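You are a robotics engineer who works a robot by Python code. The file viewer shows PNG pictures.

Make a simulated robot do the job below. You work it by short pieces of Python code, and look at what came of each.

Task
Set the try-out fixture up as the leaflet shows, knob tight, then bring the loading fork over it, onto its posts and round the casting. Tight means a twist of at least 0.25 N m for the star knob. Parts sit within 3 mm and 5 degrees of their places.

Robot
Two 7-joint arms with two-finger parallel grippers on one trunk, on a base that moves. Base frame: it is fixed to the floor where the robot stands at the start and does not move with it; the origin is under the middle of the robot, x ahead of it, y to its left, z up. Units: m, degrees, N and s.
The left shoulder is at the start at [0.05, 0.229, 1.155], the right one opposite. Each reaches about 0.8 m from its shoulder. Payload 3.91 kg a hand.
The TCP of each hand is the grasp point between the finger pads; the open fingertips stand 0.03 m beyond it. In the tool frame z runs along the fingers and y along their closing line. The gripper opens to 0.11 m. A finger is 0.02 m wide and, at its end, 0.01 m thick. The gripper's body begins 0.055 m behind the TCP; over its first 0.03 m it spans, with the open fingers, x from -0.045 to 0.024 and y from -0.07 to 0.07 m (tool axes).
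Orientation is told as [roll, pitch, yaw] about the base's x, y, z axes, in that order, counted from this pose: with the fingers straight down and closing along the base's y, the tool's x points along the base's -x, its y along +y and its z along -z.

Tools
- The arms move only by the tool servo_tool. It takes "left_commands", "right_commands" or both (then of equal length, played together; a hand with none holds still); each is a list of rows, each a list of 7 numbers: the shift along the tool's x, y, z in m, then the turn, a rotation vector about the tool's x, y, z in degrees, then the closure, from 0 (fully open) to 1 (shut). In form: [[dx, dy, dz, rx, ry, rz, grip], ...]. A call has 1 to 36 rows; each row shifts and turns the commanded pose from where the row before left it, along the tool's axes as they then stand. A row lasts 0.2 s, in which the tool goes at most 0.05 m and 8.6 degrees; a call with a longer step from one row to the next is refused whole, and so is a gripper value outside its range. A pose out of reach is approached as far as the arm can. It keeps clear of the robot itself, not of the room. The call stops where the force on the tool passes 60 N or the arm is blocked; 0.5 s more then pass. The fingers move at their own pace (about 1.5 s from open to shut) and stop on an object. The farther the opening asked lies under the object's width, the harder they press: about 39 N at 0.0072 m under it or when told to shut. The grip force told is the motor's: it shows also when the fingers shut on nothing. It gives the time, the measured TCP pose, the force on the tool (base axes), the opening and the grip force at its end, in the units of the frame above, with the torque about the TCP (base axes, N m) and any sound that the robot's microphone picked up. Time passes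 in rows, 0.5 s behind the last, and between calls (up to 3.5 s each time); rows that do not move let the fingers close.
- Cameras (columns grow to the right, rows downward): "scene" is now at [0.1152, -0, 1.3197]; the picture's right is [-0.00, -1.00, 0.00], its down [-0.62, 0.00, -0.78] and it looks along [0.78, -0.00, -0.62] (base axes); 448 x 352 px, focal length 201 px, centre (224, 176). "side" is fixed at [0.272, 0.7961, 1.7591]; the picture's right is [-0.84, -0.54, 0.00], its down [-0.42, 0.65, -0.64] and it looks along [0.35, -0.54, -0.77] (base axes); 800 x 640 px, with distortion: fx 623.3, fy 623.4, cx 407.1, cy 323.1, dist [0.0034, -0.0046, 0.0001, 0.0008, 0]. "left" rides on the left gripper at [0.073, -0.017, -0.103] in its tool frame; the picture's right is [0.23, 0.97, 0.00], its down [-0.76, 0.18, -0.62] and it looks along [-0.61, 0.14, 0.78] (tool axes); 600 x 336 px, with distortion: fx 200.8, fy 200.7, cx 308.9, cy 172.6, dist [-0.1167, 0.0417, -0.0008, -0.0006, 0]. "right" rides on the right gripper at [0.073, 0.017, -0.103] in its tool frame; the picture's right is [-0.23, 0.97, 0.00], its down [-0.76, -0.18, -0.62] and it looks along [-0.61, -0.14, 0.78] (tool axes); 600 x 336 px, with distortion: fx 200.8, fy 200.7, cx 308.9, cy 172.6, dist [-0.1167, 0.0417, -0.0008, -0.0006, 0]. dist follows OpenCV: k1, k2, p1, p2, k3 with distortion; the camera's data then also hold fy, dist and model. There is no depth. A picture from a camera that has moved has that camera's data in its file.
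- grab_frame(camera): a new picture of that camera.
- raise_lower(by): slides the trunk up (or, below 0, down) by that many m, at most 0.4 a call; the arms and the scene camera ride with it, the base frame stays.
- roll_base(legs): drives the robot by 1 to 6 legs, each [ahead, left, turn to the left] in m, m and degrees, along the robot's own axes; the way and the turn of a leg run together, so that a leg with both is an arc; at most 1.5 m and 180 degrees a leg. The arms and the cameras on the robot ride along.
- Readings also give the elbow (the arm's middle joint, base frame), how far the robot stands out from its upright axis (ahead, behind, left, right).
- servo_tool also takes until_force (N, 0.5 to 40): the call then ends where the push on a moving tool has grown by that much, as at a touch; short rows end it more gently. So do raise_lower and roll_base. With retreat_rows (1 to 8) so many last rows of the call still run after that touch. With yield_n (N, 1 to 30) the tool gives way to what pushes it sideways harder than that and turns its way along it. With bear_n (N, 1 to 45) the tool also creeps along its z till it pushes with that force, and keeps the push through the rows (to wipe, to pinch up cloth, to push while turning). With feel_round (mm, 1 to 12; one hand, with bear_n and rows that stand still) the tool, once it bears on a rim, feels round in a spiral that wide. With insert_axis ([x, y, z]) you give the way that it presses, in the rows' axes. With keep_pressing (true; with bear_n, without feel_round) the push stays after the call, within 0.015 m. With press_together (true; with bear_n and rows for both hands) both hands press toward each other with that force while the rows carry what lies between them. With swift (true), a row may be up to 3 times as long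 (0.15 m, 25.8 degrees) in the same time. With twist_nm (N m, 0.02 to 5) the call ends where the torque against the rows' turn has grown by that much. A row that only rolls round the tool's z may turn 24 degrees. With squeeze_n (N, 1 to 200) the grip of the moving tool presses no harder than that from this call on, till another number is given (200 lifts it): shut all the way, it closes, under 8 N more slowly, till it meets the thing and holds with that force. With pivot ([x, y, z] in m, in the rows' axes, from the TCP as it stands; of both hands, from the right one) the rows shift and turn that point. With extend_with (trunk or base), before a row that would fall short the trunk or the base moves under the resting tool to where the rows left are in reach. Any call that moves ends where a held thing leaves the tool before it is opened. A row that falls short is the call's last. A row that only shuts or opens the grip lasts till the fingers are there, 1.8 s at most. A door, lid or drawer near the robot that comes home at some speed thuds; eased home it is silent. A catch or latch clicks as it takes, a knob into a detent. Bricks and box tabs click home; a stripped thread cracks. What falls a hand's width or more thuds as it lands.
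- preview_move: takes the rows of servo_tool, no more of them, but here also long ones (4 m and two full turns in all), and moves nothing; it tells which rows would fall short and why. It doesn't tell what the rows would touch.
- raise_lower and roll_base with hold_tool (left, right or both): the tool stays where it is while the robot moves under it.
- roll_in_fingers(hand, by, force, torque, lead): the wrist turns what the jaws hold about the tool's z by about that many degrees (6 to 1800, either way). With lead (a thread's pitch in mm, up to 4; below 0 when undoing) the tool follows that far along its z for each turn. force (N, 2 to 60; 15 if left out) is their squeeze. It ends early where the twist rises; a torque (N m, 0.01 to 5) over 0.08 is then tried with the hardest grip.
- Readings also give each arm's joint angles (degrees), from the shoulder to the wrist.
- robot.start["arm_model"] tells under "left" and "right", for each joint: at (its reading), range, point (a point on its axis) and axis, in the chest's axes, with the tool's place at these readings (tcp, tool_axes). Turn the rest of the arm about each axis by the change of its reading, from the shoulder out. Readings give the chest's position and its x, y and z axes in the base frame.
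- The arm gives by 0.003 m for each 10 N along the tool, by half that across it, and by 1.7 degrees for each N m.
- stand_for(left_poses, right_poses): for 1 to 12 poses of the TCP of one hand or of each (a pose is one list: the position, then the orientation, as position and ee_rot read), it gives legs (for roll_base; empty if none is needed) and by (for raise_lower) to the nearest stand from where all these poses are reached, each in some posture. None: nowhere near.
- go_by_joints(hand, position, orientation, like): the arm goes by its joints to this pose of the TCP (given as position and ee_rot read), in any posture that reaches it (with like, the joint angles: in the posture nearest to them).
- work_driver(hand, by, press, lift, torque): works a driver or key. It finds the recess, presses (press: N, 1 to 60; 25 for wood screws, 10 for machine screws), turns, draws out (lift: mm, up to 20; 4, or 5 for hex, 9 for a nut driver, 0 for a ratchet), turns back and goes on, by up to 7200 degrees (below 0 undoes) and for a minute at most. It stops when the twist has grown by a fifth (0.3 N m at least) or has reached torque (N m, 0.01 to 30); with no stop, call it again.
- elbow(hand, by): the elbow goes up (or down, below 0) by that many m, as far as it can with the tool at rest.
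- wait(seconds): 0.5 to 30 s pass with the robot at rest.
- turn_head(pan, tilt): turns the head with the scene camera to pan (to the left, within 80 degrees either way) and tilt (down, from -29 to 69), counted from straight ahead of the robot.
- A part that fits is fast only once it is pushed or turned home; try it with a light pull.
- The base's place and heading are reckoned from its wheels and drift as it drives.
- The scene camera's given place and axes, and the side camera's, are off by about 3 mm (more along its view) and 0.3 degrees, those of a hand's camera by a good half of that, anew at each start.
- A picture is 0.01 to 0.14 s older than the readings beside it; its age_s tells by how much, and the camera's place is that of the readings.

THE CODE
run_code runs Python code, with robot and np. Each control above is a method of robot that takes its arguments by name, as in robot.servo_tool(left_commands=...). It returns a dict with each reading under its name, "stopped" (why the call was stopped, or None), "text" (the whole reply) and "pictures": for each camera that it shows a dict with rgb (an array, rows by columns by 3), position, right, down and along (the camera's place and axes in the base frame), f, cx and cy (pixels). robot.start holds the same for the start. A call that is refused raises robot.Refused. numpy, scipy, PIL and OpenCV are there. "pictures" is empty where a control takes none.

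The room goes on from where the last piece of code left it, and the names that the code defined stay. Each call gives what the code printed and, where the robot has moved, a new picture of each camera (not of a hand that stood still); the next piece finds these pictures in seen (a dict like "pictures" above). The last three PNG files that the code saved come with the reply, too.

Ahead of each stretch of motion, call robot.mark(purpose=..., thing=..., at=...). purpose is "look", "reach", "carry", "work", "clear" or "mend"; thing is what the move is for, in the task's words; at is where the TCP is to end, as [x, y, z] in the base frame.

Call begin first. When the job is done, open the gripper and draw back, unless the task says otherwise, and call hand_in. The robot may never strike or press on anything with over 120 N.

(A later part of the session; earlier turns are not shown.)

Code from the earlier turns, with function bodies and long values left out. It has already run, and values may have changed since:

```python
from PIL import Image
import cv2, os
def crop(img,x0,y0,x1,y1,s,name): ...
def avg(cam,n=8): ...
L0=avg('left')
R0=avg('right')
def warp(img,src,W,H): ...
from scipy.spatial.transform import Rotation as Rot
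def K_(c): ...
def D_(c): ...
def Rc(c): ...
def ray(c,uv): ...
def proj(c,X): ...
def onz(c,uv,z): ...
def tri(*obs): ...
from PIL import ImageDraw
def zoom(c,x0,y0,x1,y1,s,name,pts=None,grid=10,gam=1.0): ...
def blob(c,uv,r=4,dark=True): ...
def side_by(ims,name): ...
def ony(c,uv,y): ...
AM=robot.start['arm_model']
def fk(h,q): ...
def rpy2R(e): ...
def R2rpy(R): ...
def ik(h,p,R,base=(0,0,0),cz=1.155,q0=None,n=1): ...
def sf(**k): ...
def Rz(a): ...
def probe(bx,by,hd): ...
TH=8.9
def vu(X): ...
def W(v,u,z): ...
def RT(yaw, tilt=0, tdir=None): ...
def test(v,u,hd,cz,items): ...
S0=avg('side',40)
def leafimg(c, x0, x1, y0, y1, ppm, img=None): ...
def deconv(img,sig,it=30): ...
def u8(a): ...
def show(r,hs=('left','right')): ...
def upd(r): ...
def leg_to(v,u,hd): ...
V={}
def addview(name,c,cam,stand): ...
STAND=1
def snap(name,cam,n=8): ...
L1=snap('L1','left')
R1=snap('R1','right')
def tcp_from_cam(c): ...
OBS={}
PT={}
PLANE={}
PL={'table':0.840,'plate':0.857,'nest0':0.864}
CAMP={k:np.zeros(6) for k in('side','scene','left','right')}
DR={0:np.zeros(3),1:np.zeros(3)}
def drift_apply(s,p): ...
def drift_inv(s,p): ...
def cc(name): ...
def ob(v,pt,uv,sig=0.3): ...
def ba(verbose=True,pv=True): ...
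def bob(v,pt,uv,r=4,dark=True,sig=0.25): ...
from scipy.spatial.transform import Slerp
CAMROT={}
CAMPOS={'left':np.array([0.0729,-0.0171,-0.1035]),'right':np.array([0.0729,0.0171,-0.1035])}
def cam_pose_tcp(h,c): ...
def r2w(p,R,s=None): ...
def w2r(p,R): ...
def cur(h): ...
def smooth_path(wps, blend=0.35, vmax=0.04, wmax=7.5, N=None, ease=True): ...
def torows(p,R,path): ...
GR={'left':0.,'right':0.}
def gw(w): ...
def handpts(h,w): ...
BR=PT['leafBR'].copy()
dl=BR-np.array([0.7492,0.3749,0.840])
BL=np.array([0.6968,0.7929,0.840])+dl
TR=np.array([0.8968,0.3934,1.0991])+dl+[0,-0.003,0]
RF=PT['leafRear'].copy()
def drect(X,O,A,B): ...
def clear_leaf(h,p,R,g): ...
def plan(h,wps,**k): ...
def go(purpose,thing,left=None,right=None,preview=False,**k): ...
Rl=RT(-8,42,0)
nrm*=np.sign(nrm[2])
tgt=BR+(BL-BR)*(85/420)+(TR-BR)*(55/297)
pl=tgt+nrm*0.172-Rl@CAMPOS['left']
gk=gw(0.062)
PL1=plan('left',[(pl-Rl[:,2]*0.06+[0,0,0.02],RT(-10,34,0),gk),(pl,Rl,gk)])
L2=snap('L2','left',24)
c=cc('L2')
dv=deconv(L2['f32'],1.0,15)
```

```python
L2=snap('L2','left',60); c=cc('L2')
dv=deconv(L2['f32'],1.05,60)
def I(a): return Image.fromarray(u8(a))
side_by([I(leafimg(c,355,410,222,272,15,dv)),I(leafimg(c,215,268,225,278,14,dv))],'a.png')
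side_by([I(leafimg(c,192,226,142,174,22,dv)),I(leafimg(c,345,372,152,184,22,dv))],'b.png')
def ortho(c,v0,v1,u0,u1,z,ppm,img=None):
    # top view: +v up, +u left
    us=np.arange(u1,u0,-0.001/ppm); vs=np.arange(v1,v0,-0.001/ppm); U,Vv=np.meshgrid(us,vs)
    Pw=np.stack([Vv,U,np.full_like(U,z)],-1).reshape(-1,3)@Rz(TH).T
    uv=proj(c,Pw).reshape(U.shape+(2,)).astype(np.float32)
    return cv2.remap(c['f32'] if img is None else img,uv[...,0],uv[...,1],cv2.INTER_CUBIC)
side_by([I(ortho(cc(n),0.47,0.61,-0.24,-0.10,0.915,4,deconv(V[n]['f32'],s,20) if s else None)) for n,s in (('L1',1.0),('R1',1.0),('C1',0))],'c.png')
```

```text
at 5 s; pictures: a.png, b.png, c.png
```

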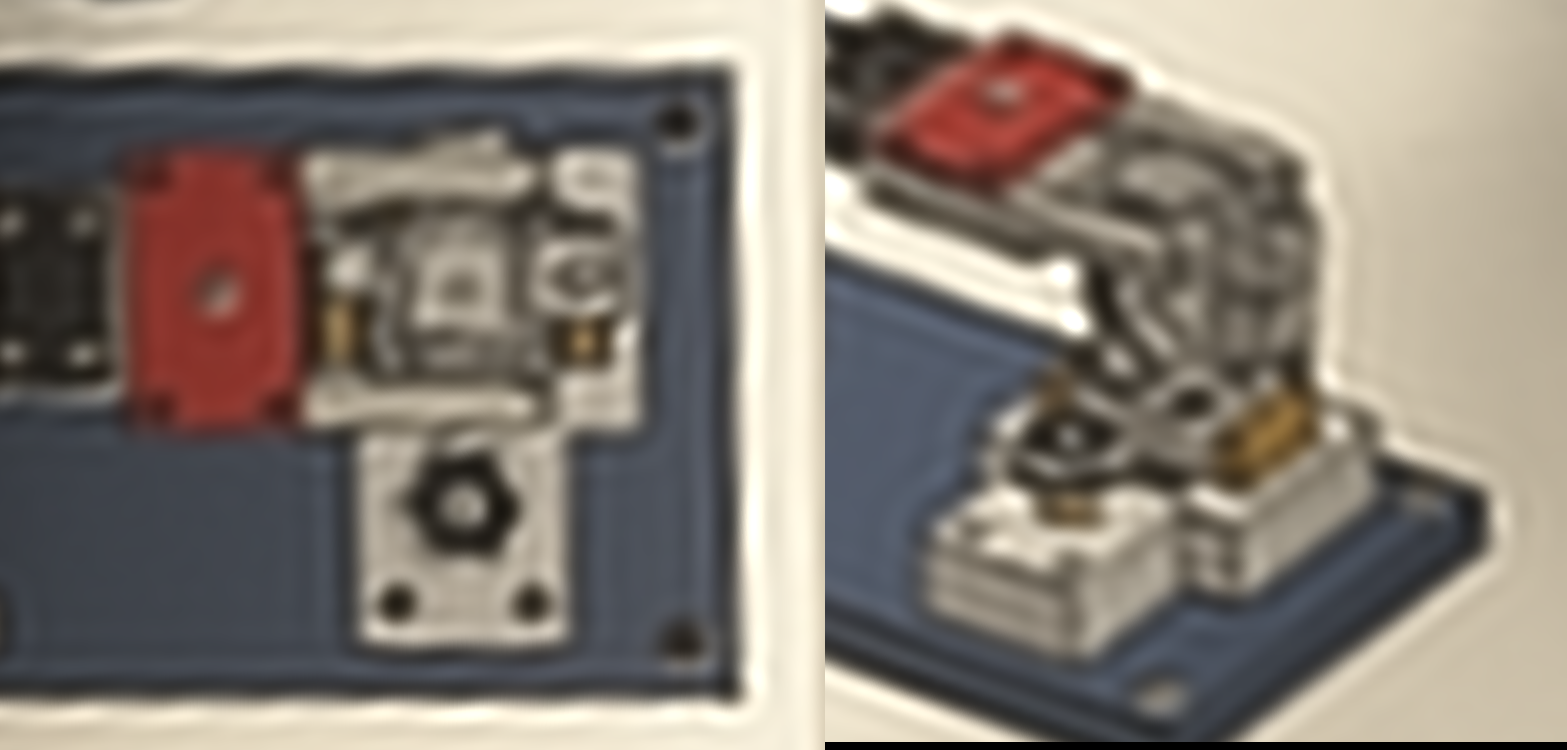

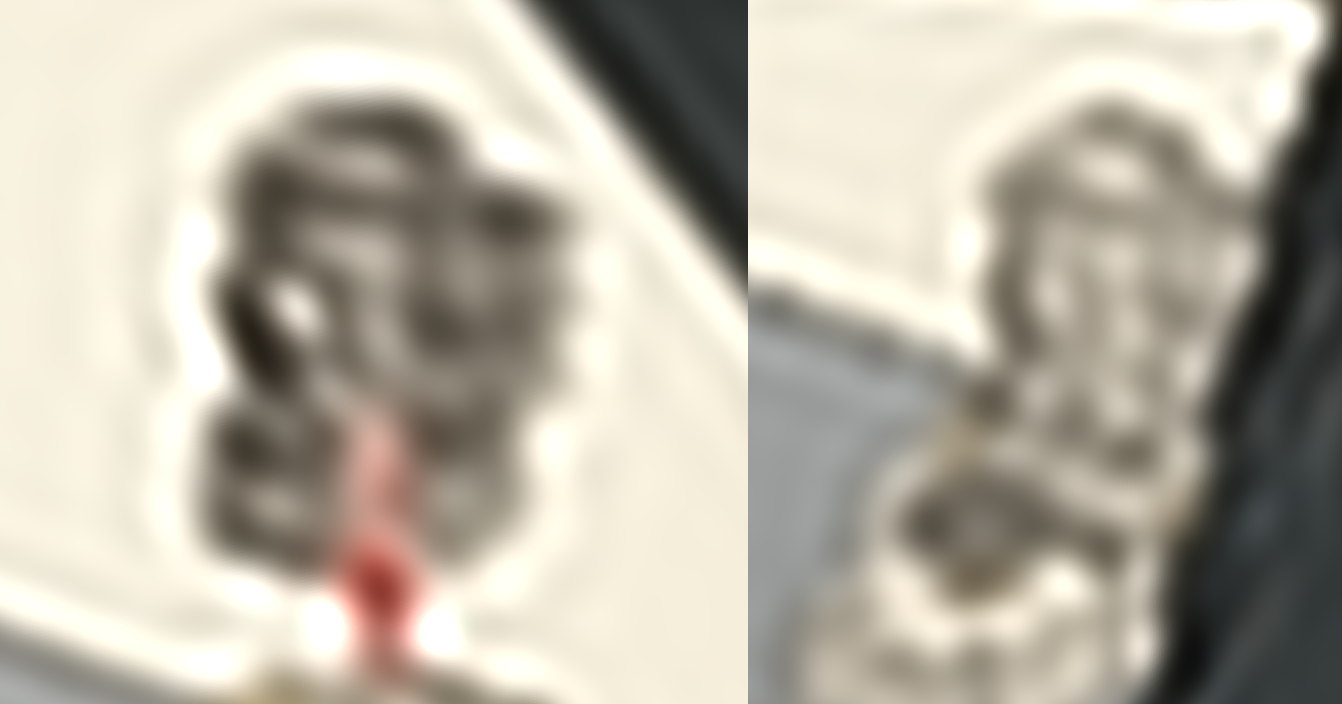

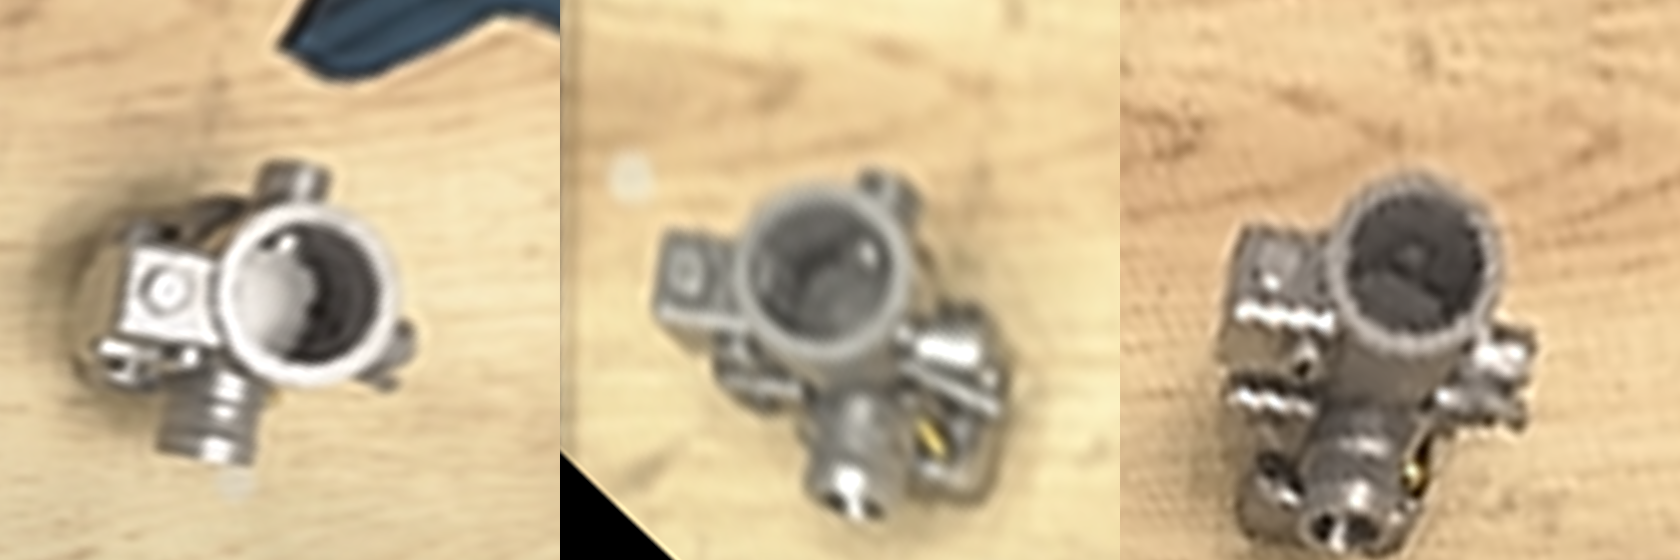

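```python
C2=snap('C2','scene',16); S2=snap('S2','side',8)
k=PT['knob']
ims=[]
for n,s in (('L2',16),('L1',22),('C2',22),('S0',18)):
    c=cc(n); u,v=proj(c,k); hw=220/s
    img=u8(deconv(V[n]['f32'],0.9,20)) if n[0]=='L' else V[n]['rgb']
    ims.append(zoom(img,u-hw,v-hw,u+hw,v+hw*1.3,s,None,pts=[(u,v)],grid=5,gam=0.6))
side_by(ims,'a.png')
side_by([I(255*(np.clip(ortho(cc(n),0.868,0.928,0.167,0.227,k[2],7),0,255)/255)**0.6) for n in ('L1','C2','S0')],'b.png')
zoom(u8(deconv(L2['f32'],0.9,20)),0,70,210,150,8,'c.png')
```

```text
at 5 s; pictures: a.png, b.png, c.png
```

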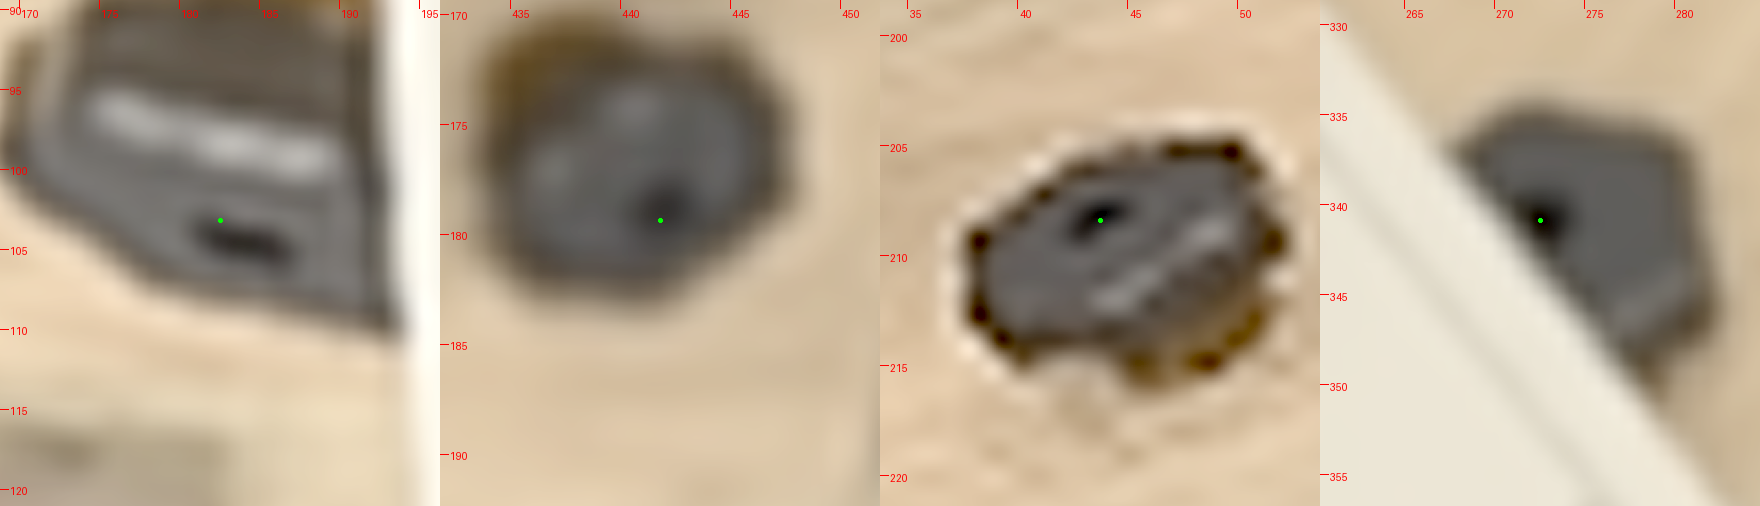

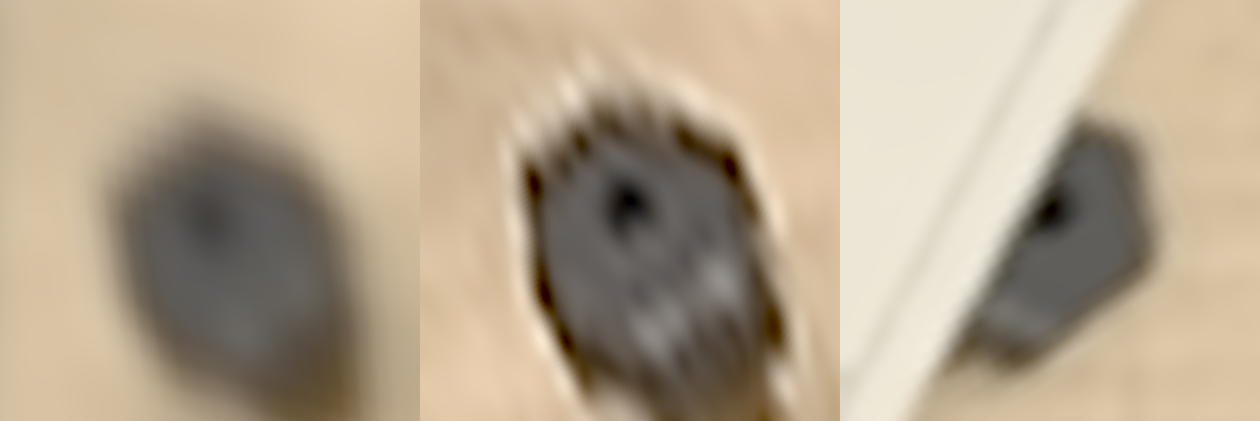

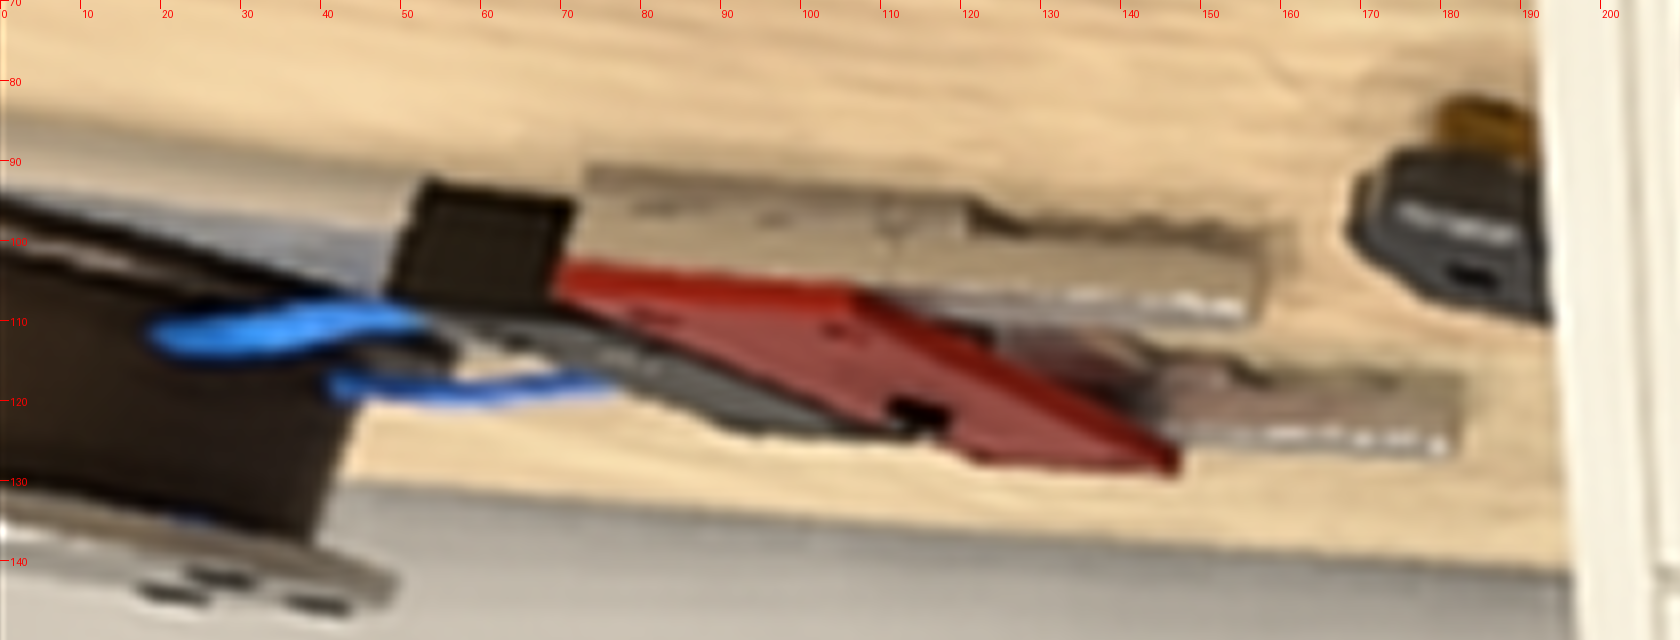

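```python
ob('L2','knob',(184,104.6),0.4); ob('C2','knob',(43.6,208.2),0.4); ob('L1','knob',(441.7,178.8),0.4); ob('S0','knob',(272.6,340.8),0.4); del OBS[('C1','knob')]
for k,uv,r_ in [('c_nr',(162.5,277.5),4),('c_fr',(147,231.5),3),('h2',(52.5,289),5)]: print(bob('C2',k,uv,r_))
ob('L2','leafBR',(189.5,14.5),1.5)
ba(); print(vu(PT['knob']))
kn=PT['knob'].copy(); Rk=RT(82,16)
pk=kn-[0,0,0.007]-Rk[:,2]*0.018
PL2=plan('left',[(W(0.765,0.25,0.965),RT(25,32),gk),(W(0.80,0.165,0.955),RT(68,20),gk),(pk-Rk[:,2]*0.05,Rk,gk)],blend=0.5)
print([np.round(clear_leaf('left',*x),3).tolist() for x in PL2[0]],clear_leaf('left',pk,Rk,gk))
go('reach','star knob',left=PL2,preview=True)
```

```text
[162.1756 277.7791]
[146.5465 231.69  ]
[ 51.613  289.6582]
cost 25.994929621369995 n 134
side [ 0.5 -0.4 -1. ] [0.08 0.15 0.09]
scene [-0.6  0.2 -0.9] [-0.12 -0.    0.1 ]
left [ 1.1 -0.1 -2.9] [-0.02  0.08  0.1 ]
right [-0.6  0.6  0.5] [-0.11 -0.02 -0.02]
drift 1 [ 0.  -4.3] -0.51
{'table': np.float64(0.8393392125489143), 'plate': np.float64(0.86068606344879), 'nest0': np.float64(0.8680038449181063)}
C0 15 rms 0.24 [('leafBR', [-1.1, 0.1])]
C1 15 rms 0.20 []
C2 4 rms 0.11 []
L0 5 rms 0.12 []
L1 17 rms 0.19 []
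L2 2 rms 0.38 [('leafBR', [-0.1, -0.7])]
R0 7 rms 0.24 [('leafRear', [-0.1, 0.8])]
R1 8 rms 0.14 []
S0 17 rms 0.20 []
[0.8982 0.1978 0.8646]
[[0.02, 0.917], [0.023, 0.92], [0.028, 0.925], [0.032, 0.928], [0.038, 0.931], [0.043, 0.931], [0.048, 0.93], [0.053, 0.929], [0.06, 0.927], [0.068, 0.925], [0.07, 0.922], [0.062, 0.914], [0.051, 0.902], [0.043, 0.895], [0.039, 0.891]] (np.float64(0.0232493280082823), np.float64(0.843278803816466))
15 rows: every row is in reach
at 5 s; pictures: scene, side
```

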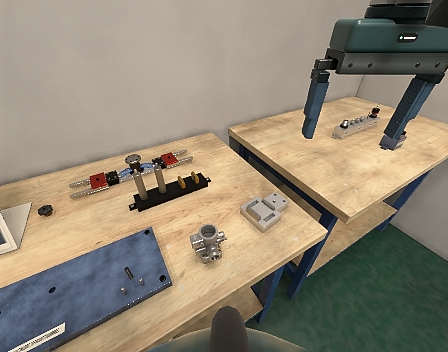

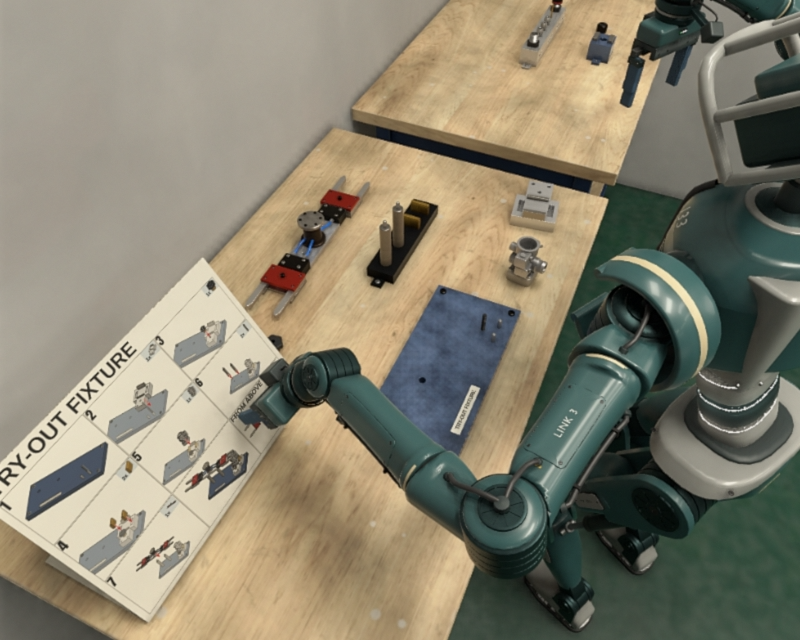

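```python
r=go('reach','star knob',left=PL2)
L3=snap('L3','left',12); c=cc('L3')
u,v=proj(c,PT['knob']); print(u,v)
side_by([zoom(L3,u-40,v-40,u+40,v+35,9,None,pts=[(u,v)],gam=0.6),I(255*(np.clip(ortho(c,0.868,0.928,0.167,0.227,PT['knob'][2],11),0,255)/255)**0.6)],'a.png')
```

```text
left true vu [0.896  0.1796 0.9231] err mm [0.5 0.4 0.2] deg [ 0.29 -0.23  0.1 ]
stopped: None t 8.7
left p [0.8538 0.3227 0.9229] vu [0.8934 0.1867 0.9229] rpy [0.0, -16.3, 91.5] F [-0.9, -0.8, -0.1] T [0.01, -0.02, 0.03] w 0.0625 g 0.0 
   q [89.5, 52.7, -100.3, 55.3, -99.0, 88.1, -63.9] elbow [0.5764, 0.3678, 1.1508]
{"left joints allow a turn about the tool's z of": [100.0, -230.0], 'robot x, y, heading': [0.1739, 0.0262, -20.9], 'chest position': [0.1724, 0.0249, 1.1546]}
307.8449334569162 124.49816630998194
at 9 s; pictures: scene, left, side, a.png
```

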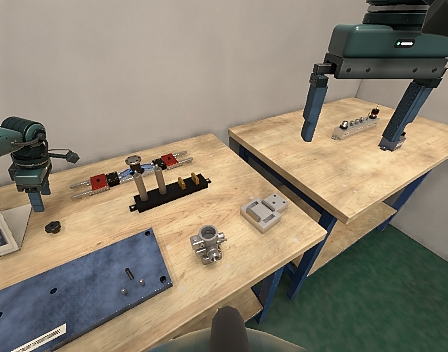

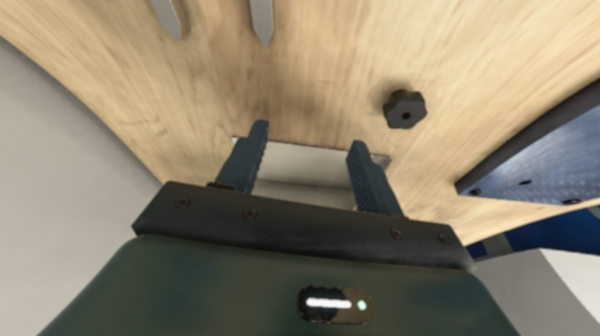

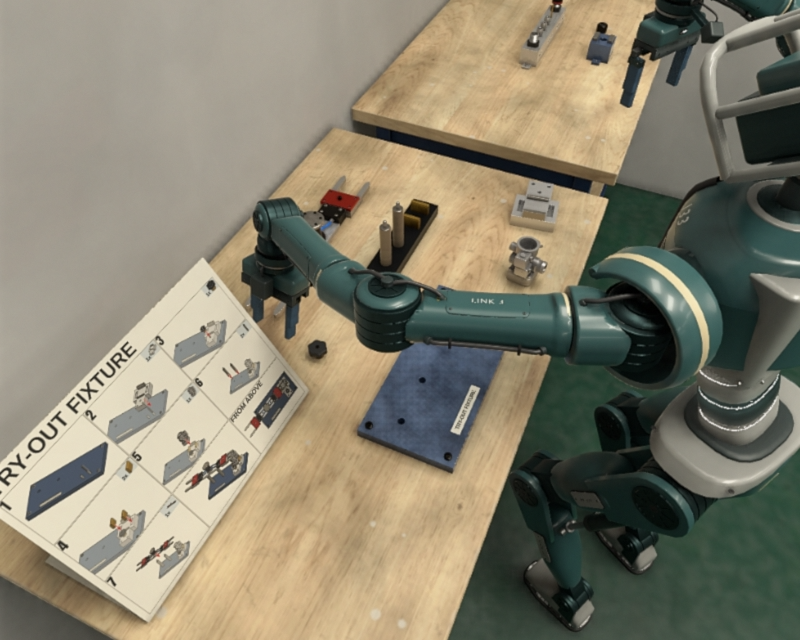

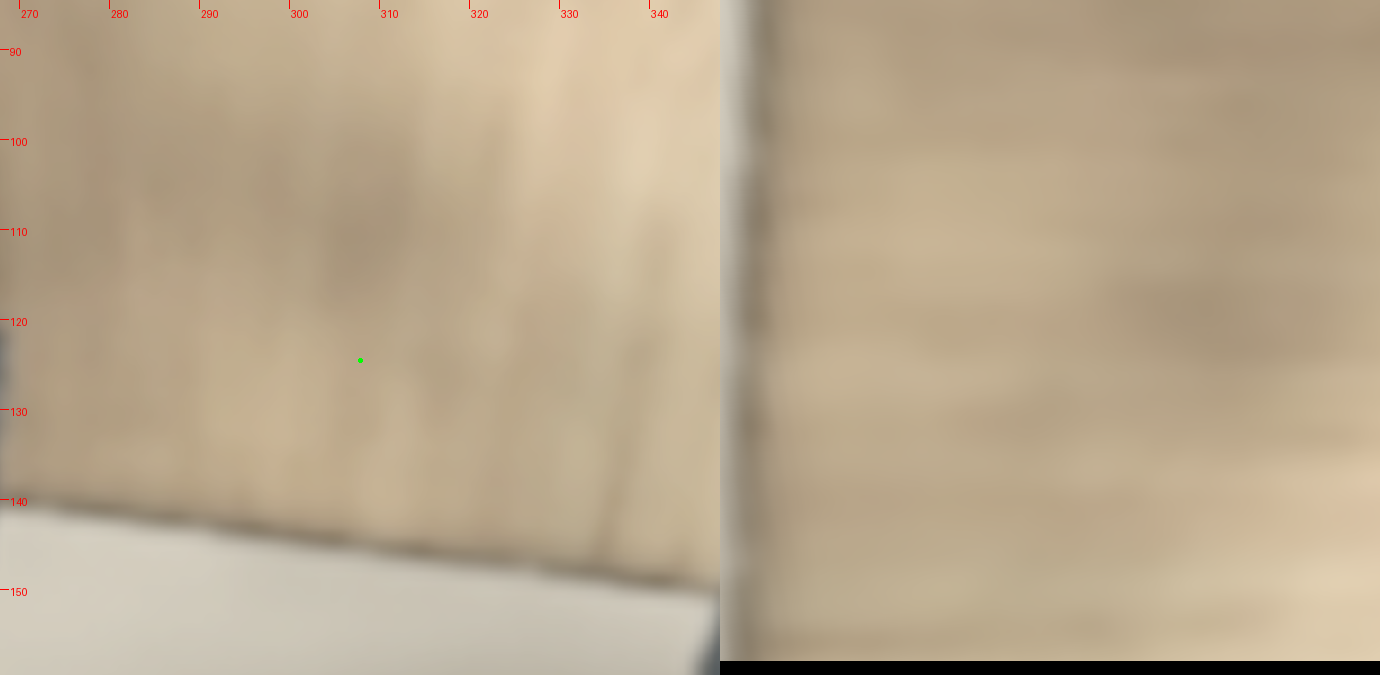

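```python
S3=snap('S3','side',12); C3=snap('C3','scene',12)
print(r['text'])
a=blob(S3,(317,347),2); b=blob(L3,(405.5,116),5); 
print(a,b)
X,e=tri((cc('S3'),a),(cc('L3'),b)); print(X,vu(X),e, proj(cc('C3'),X))
d=np.abs(S3['f32']/S3['f32'].mean()-S0['f32']/S0['f32'].mean()).mean(2)*300
I(d).save('b.png')
q=vu(X)
side_by([zoom(L3,375,80,435,135,9,None,pts=[b],gam=0.6),I(255*(np.clip(ortho(cc('L3'),q[0]-.03,q[0]+.03,q[1]-.03,q[1]+.03,X[2],9),0,255)/255)**0.6),I(255*(np.clip(ortho(cc('S3'),q[0]-.03,q[0]+.03,q[1]-.03,q[1]+.03,X[2],9),0,255)/255)**0.6)],'a.png')
```

```text
time: 8.7
left_position: [0.8538, 0.3227, 0.9229]
left_ee_rot: [0.0, -16.3, 91.5]
left_wrist_force: [-0.9, -0.8, -0.1]
left_torque: [0.01, -0.02, 0.03]
left_gripper_width: 0.0625
left_grasp_force: 0.0
left_joint angles: [89.5, 52.7, -100.3, 55.3, -99.0, 88.1, -63.9]
left_elbow: [0.5764, 0.3678, 1.1508]
right_position: [0.4609, -0.2756, 1.2106]
right_ee_rot: [0.0, 0.0, -21.1]
right_wrist_force: [-0.4, -0.5, 0.2]
right_torque: [-0.03, 0.0, 0.02]
right_gripper_width: 0.1099
right_grasp_force: 0.0
right_joint angles: [115.5, 42.1, -75.1, 102.8, -62.0, 115.2, -110.2]
right_elbow: [0.2745, -0.4618, 1.261]
left joints allow a turn about the tool's z of: [100.0, -230.0]
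trunk travel left (down, up): [-0.37, 0.133]
robot x, y, heading: [0.1739, 0.0262, -20.9]
stands out: [0.61, 0.295, 0.553, 0.49]
chest position: [0.1724, 0.0249, 1.1546]
chest axes: [[0.934, -0.3572, 0.0002], [0.3572, 0.934, 0.0], [-0.0002, 0.0, 1.0]]
head pan, tilt: [-0.1, 38.6]
[316.9375 346.2284] [405.6391 115.4544]
[0.7805 0.3    0.8645] [0.8175 0.1756 0.8645] [array([ 0.3, -0.1]), array([-0.7,  0.2])] [ 51.6115 225.3177]
at 9 s; pictures: b.png, a.png
```

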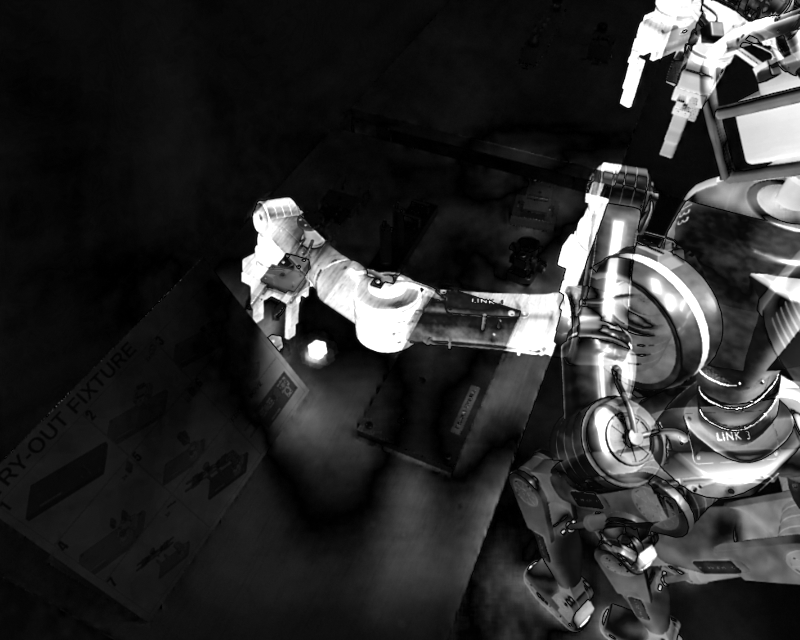

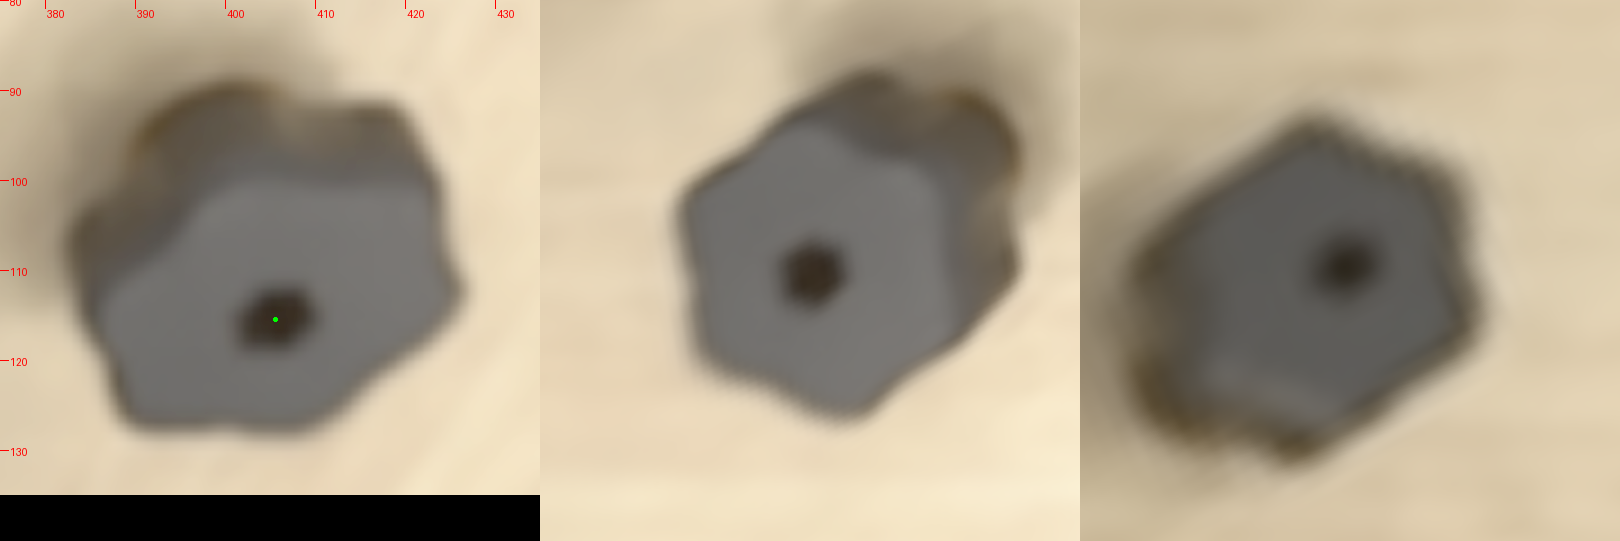

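```python
kn=onz(cc('L3'),b,0.8645); kn=(2*kn+X)/3; print(vu(kn))
Rk=RT(68); pk=np.array([kn[0],kn[1],0.881])
g45=gw(0.052)
P3=plan('left',[(pk+[0,0,0.04],Rk,g45),(pk,Rk,g45)],vmax=0.025,blend=0.4)
print([np.round(clear_leaf('left',*x),3).tolist() for x in P3[0]])
r=go('reach','star knob',left=P3)
L4=snap('L4','left',8); c=cc('L4'); u,v=proj(c,kn)
zoom(L4,u-70,v-50,u+70,v+45,8,'a.png',pts=[(u,v)],gam=0.6)
```

```text
[0.8172 0.1754 0.8645]
[[0.039, 0.891], [0.037, 0.891], [0.038, 0.891], [0.042, 0.889], [0.041, 0.872], [0.037, 0.858], [0.036, 0.851]]
left true vu [0.8168 0.1742 0.8809] err mm [-0.4 -1.2 -0.1] deg [-0.02  0.34 -0.15]
stopped: None t 10.6
left p [0.7766 0.3053 0.8815] vu [0.8145 0.1815 0.8815] rpy [0.4, 0.1, 77.2] F [0.6, 0.2, 1.0] T [0.0, 0.02, 0.01] w 0.0531 g 0.1 
   q [83.6, 69.8, -96.5, 80.4, -90.0, 77.5, -71.1] elbow [0.5224, 0.4415, 1.1376]
{"left joints allow a turn about the tool's z of": [100.0, -240.0], 'robot x, y, heading': [0.1739, 0.0262, -20.9], 'chest position': [0.1725, 0.0248, 1.1547]}
at 11 s; pictures: scene, left, side, a.png
```

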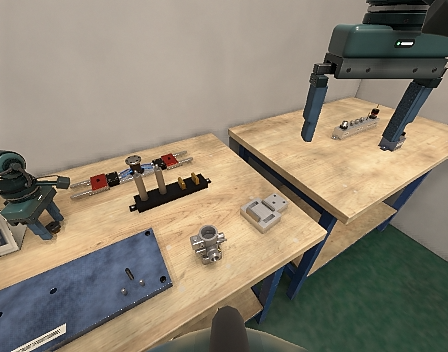

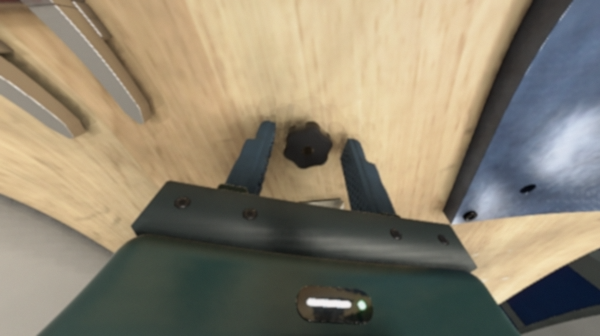

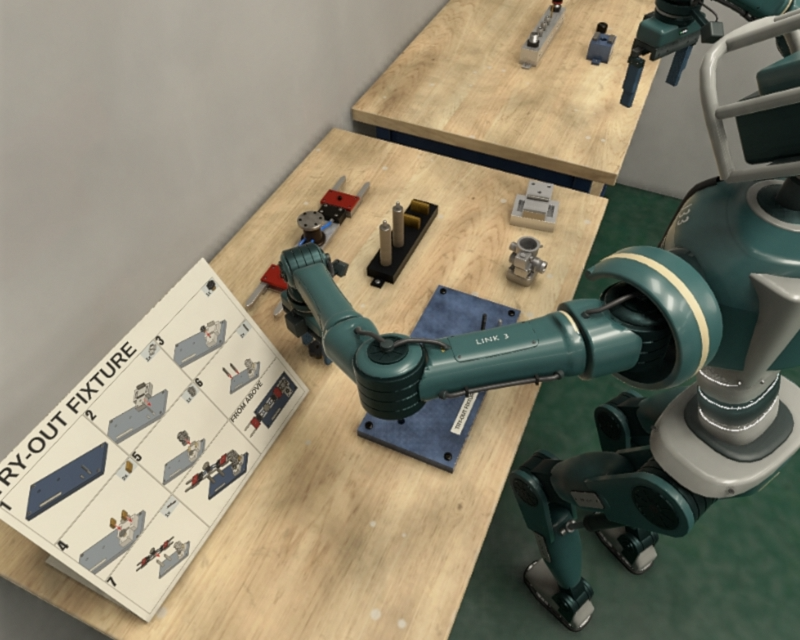

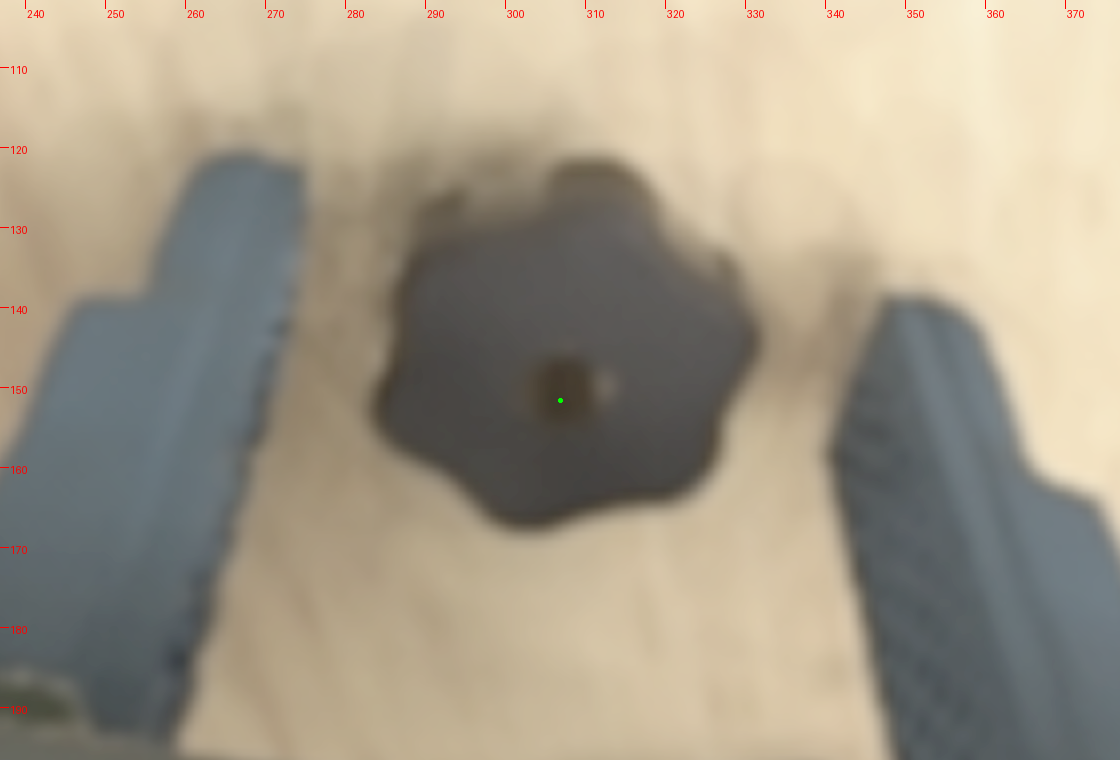

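```python
def toolcam(h):
    # calibrated camera in the tool frame
    m=CAMP[h]; R=CAMROT[h].T; c={k:V['L0'][k] for k in('f','fy','cx','cy','dist')}
    c['position']=CAMPOS[h]+R.T@m[:3]; c['right'],c['down'],c['along']=Rot.from_rotvec(np.radians(m[3:])).as_matrix().T@R; return c
ob('L3','knob2',b,0.3); ob('S3','knob2',a,0.3); ob('L4','knob2',(307.7,150.3),0.3); ob('C3','knob2',blob(C3,(51.6,225.3),2),0.4)
for v in ('L3','L4','C3','S3'):
    c=cc(v)
    for k in ('c_fl','c_nl','h1','h2','c_fr','c_nr'):
        uv=proj(c,PT[k]); print(v,k,uv.round(1))
side_by([zoom(L3,455,165,600,215,5,None),zoom(L4,455,170,600,230,5,None)],'a.png')
tc=toolcam('left'); w=0.0531
print(proj(tc,[[.01,-w/2,.03],[.01,w/2,.03],[-.01,w/2,.03]]))
```

```text
L3 c_fl [473.3 192. ]
L3 c_nl [568.5 201.4]
L3 h1 [523.7 183.3]
L3 h2 [672.1 123.4]
L3 c_fr [-1.3410e+08  8.5766e+07]
L3 c_nr [-1.3693e+10  5.1672e+09]
L4 c_fl [467.3 216.2]
L4 c_nl [633.8 202.7]
L4 h1 [526.2 190.3]
L4 h2 [630.   85.8]
L4 c_fr [-3.2936e+09  5.8491e+09]
L4 c_nr [-24160419.4  21363832.1]
C3 c_fl [-16.2 301.7]
C3 c_nl [-42.4 386.1]
C3 h1 [ -2.5 315.4]
C3 h2 [ 52.7 290.6]
C3 c_fr [147.1 232.8]
C3 c_nr [162.5 278.7]
S3 c_fl [368.2 425.1]
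S3 c_nl [446.9 455.9]
S3 h1 [401.  420.4]
S3 h2 [422.2 379.3]
S3 c_fr [442.3 290.6]
S3 c_nr [510.6 312.6]
[[274.7042 121.6803]
 [344.2865 136.3233]
 [336.2871 157.4739]]
at 11 s; pictures: a.png
```

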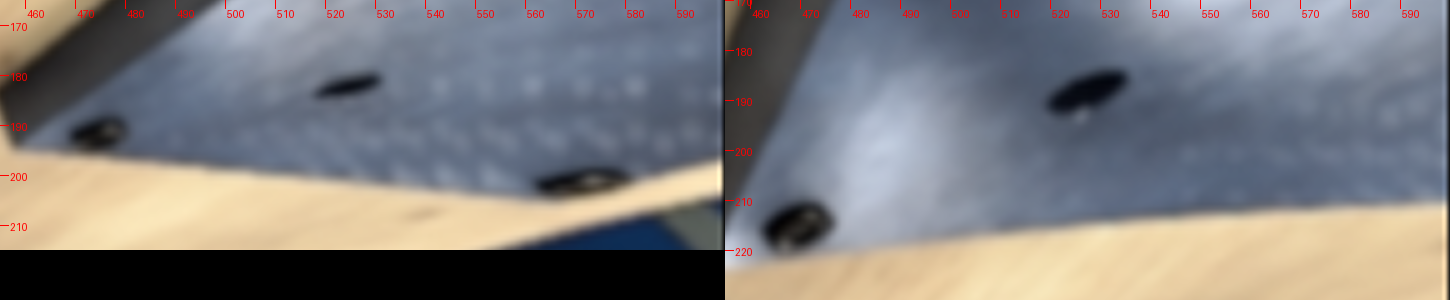

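```python
for k in ('c_fl','c_fr','c_nl','c_nr'): PLANE[k]='screw'
PL['screw']=0.861
ob('L3','c_fl',(474.5,191.6),0.5); ob('L3','h1',(524.5,182),0.3); ob('L3','c_nl',(571.2,201.2),0.8)
ob('L4','c_fl',(469.6,215.2),0.6); ob('L4','h1',(527.3,188.1),0.3)
for k,uv,r_ in [('c_nr',(162.5,278.7),4),('c_fr',(147,232.8),3),('h2',(52.7,290.6),5)]: bob('C3',k,uv,r_)
ba()
for p in ('knob2','h1','h2','c_fl','stud_top'): print(p,vu(PT[p]))
p,R=cur('left'); print('knob in tool',R.T@(PT['knob2']-p))
tc=toolcam('left'); print(proj(tc,[[.01,-w/2,.03],[.01,w/2,.03],[-.01,w/2,.03]]))
def toolortho(name,z,ppm=8,xr=(-.04,.04),yr=(-.07,.07),img=None):
    c=V[name]; tc=toolcam(c['cam']); ys=np.arange(*yr,0.001/ppm); xs=np.arange(xr[1],xr[0],-0.001/ppm); Y,X=np.meshgrid(ys,xs)
    uv=proj(tc,np.stack([X,Y,np.full_like(X,z)],-1).reshape(-1,3)).reshape(X.shape+(2,)).astype(np.float32)
    a=cv2.remap(c['f32'] if img is None else img,uv[...,0],uv[...,1],cv2.INTER_CUBIC)
    im=I(255*(np.clip(a,0,255)/255)**0.7); d=ImageDraw.Draw(im)
    for y in np.arange(np.ceil(yr[0]*100)/100,yr[1],0.01):
        for x in np.arange(np.ceil(xr[0]*100)/100,xr[1],0.01):
            px,py=(y-yr[0])*1000*ppm,(xr[1]-x)*1000*ppm; k=4 if abs(x)+abs(y)<1e-6 else 1.5
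            d.ellipse([px-k,py-k,px+k,py+k],fill=(255,0,0))
    return im
toolortho('L4',0.03,10).save('a.png')
```

```text
cost 24.113409571997796 n 155
side [ 0.2 -0.8 -1.1] [0.13 0.17 0.1 ]
scene [-0.3 -0.3 -0.9] [-0.06  0.02  0.04]
left [ 0.2  0.9 -3.5] [-0.    0.04  0.09]
right [-0.8  1.1  0.1] [-0.17 -0.03 -0.03]
drift 1 [ 0.5 -4. ] -0.53
{'table': np.float64(0.8409061116598283), 'plate': np.float64(0.8603575725605825), 'nest0': np.float64(0.8700346510462627), 'screw': np.float64(0.8621764837281523)}
C0 15 rms 0.22 [('leafBR', [-1.0, 0.1])]
C1 15 rms 0.19 []
C2 4 rms 0.08 []
C3 4 rms 0.14 []
L0 5 rms 0.12 []
L1 17 rms 0.19 []
L2 2 rms 0.38 [('leafBR', [-0.1, -0.7])]
L3 4 rms 0.17 []
L4 3 rms 0.16 []
R0 7 rms 0.23 [('leafRear', [-0.2, 0.8])]
R1 8 rms 0.15 []
S0 17 rms 0.14 []
S3 1 rms 0.05 []
knob2 [0.8183 0.1752 0.8657]
h1 [0.6169 0.2532 0.8604]
h2 [0.6168 0.1628 0.8604]
c_fl [0.6625 0.2829 0.8622]
stud_top [0.5583 0.0117 0.9011]
knob in tool [-0.0012 -0.0006  0.0152]
[[276.1435 120.5457]
 [345.3745 135.2007]
 [337.3436 156.3477]]
at 11 s; pictures: a.png
```

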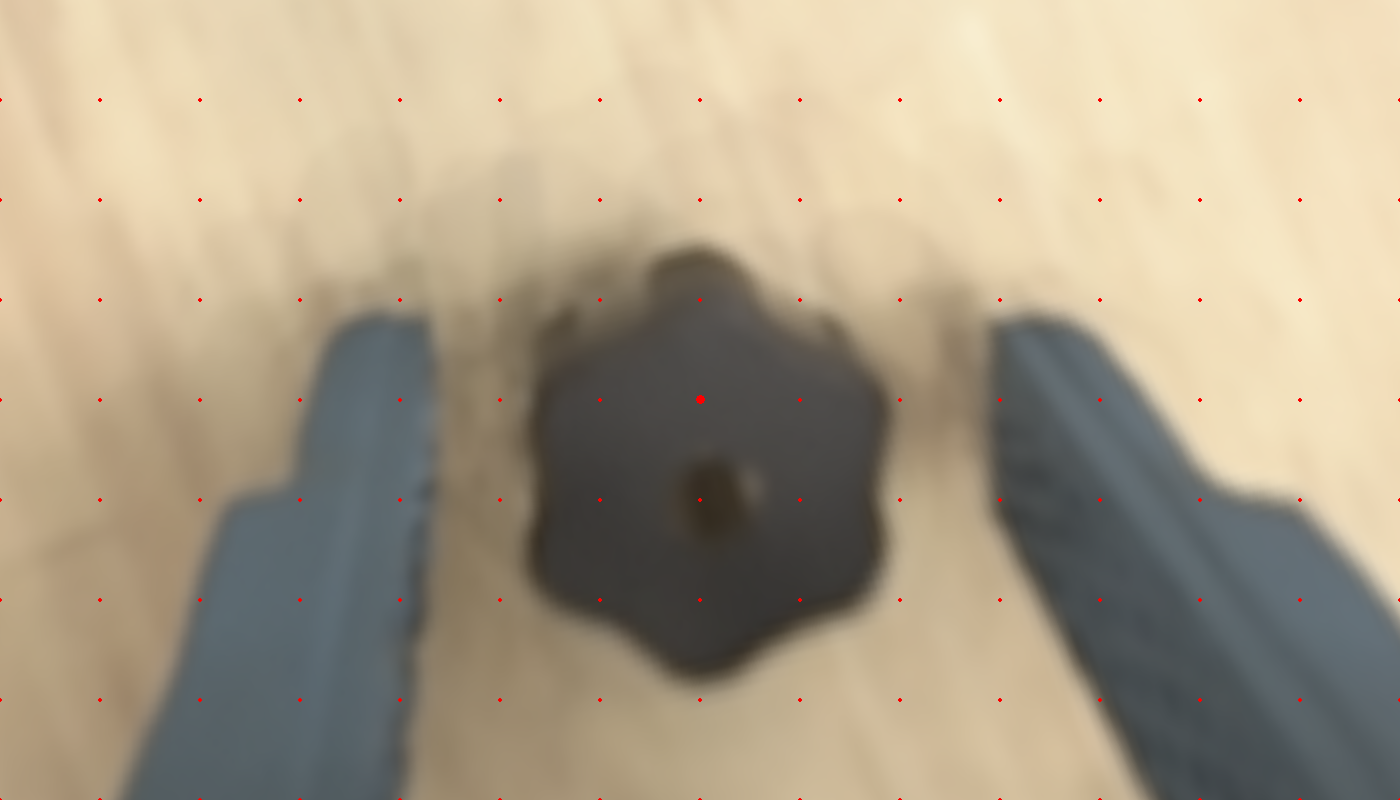

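```python
def stack(ims,name):
    Wd=max(i.width for i in ims); H=sum(i.height for i in ims); o=Image.new('RGB',(Wd,H)); y=0
    for i in ims: o.paste(i,(0,y)); y+=i.height
    o.save(name)
CAMP_save={k:v.copy() for k,v in CAMP.items()}
def edge_at(name,P0,P1,n=80,off=None):
    # strongest brightness edge along tool-frame segment; returns pixel
    c=V[name]; tc=toolcam(c['cam']); t=np.linspace(0,1,n); acc=0
    for o in (off or [(0,0,0)]):
        Pp=np.array(P0)+t[:,None]*(np.array(P1)-P0)+o; uv=proj(tc,Pp).astype(np.float32)
        acc=acc+cv2.remap(c['f32'],uv[None,:,0],uv[None,:,1],cv2.INTER_CUBIC)[0][:,0]
    lo,hi=acc[:8].mean(),acc[-8:].mean(); g=(acc-lo)/(hi-lo); i=np.argmax(g>0.5); f=t[i-1]+(0.5-g[i-1])/(g[i]-g[i-1])*(t[1]-t[0])
    return np.array(P0)+f*(np.array(P1)-P0)
for n,w in (('L0',0.1102),('L1',0.1102),('L2',0.0625),('L3',0.0625),('L4',0.0531),('R0',0.1099),('R1',0.1099)):
    o=[]
    for s in (-1,1):
        yi=edge_at(n,(0,s*(w/2+.005),.03),(0,s*(w/2-.004),.03),off=[(d,0,0) for d in(-.002,0,.002)])[1]
        xn=edge_at(n,(0.004,s*(w/2+.005),.03),(0.014,s*(w/2+.005),.03))[0]
        o+=[yi*1000,xn*1000]
    print(n,w,np.round(o,2),'gap',round(o[2]-o[0],2),'mid',round((o[0]+o[2])/2,2))
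stack([toolortho(n,0.03,10,(-.02,.02),(-.075,.075)) for n in('L1','L3','R1')],'a.png')
```

```text
L0 0.1102 [-56.19   8.67  57.91  11.95] gap 114.1 mid 0.86
L1 0.1102 [-56.17   8.68  57.86   8.25] gap 114.03 mid 0.85
L2 0.0625 [-31.61   8.31  34.21   8.29] gap 65.81 mid 1.3
L3 0.0625 [-31.7    8.82  33.9    8.24] gap 65.6 mid 1.1
L4 0.0531 [-26.43   9.26  28.34   8.75] gap 54.77 mid 0.96
R0 0.1099 [-54.17  12.33  57.61   7.69] gap 111.78 mid 1.72
R1 0.1099 [-54.95  11.35  57.55   7.55] gap 112.51 mid 1.3
at 11 s; pictures: a.png
```

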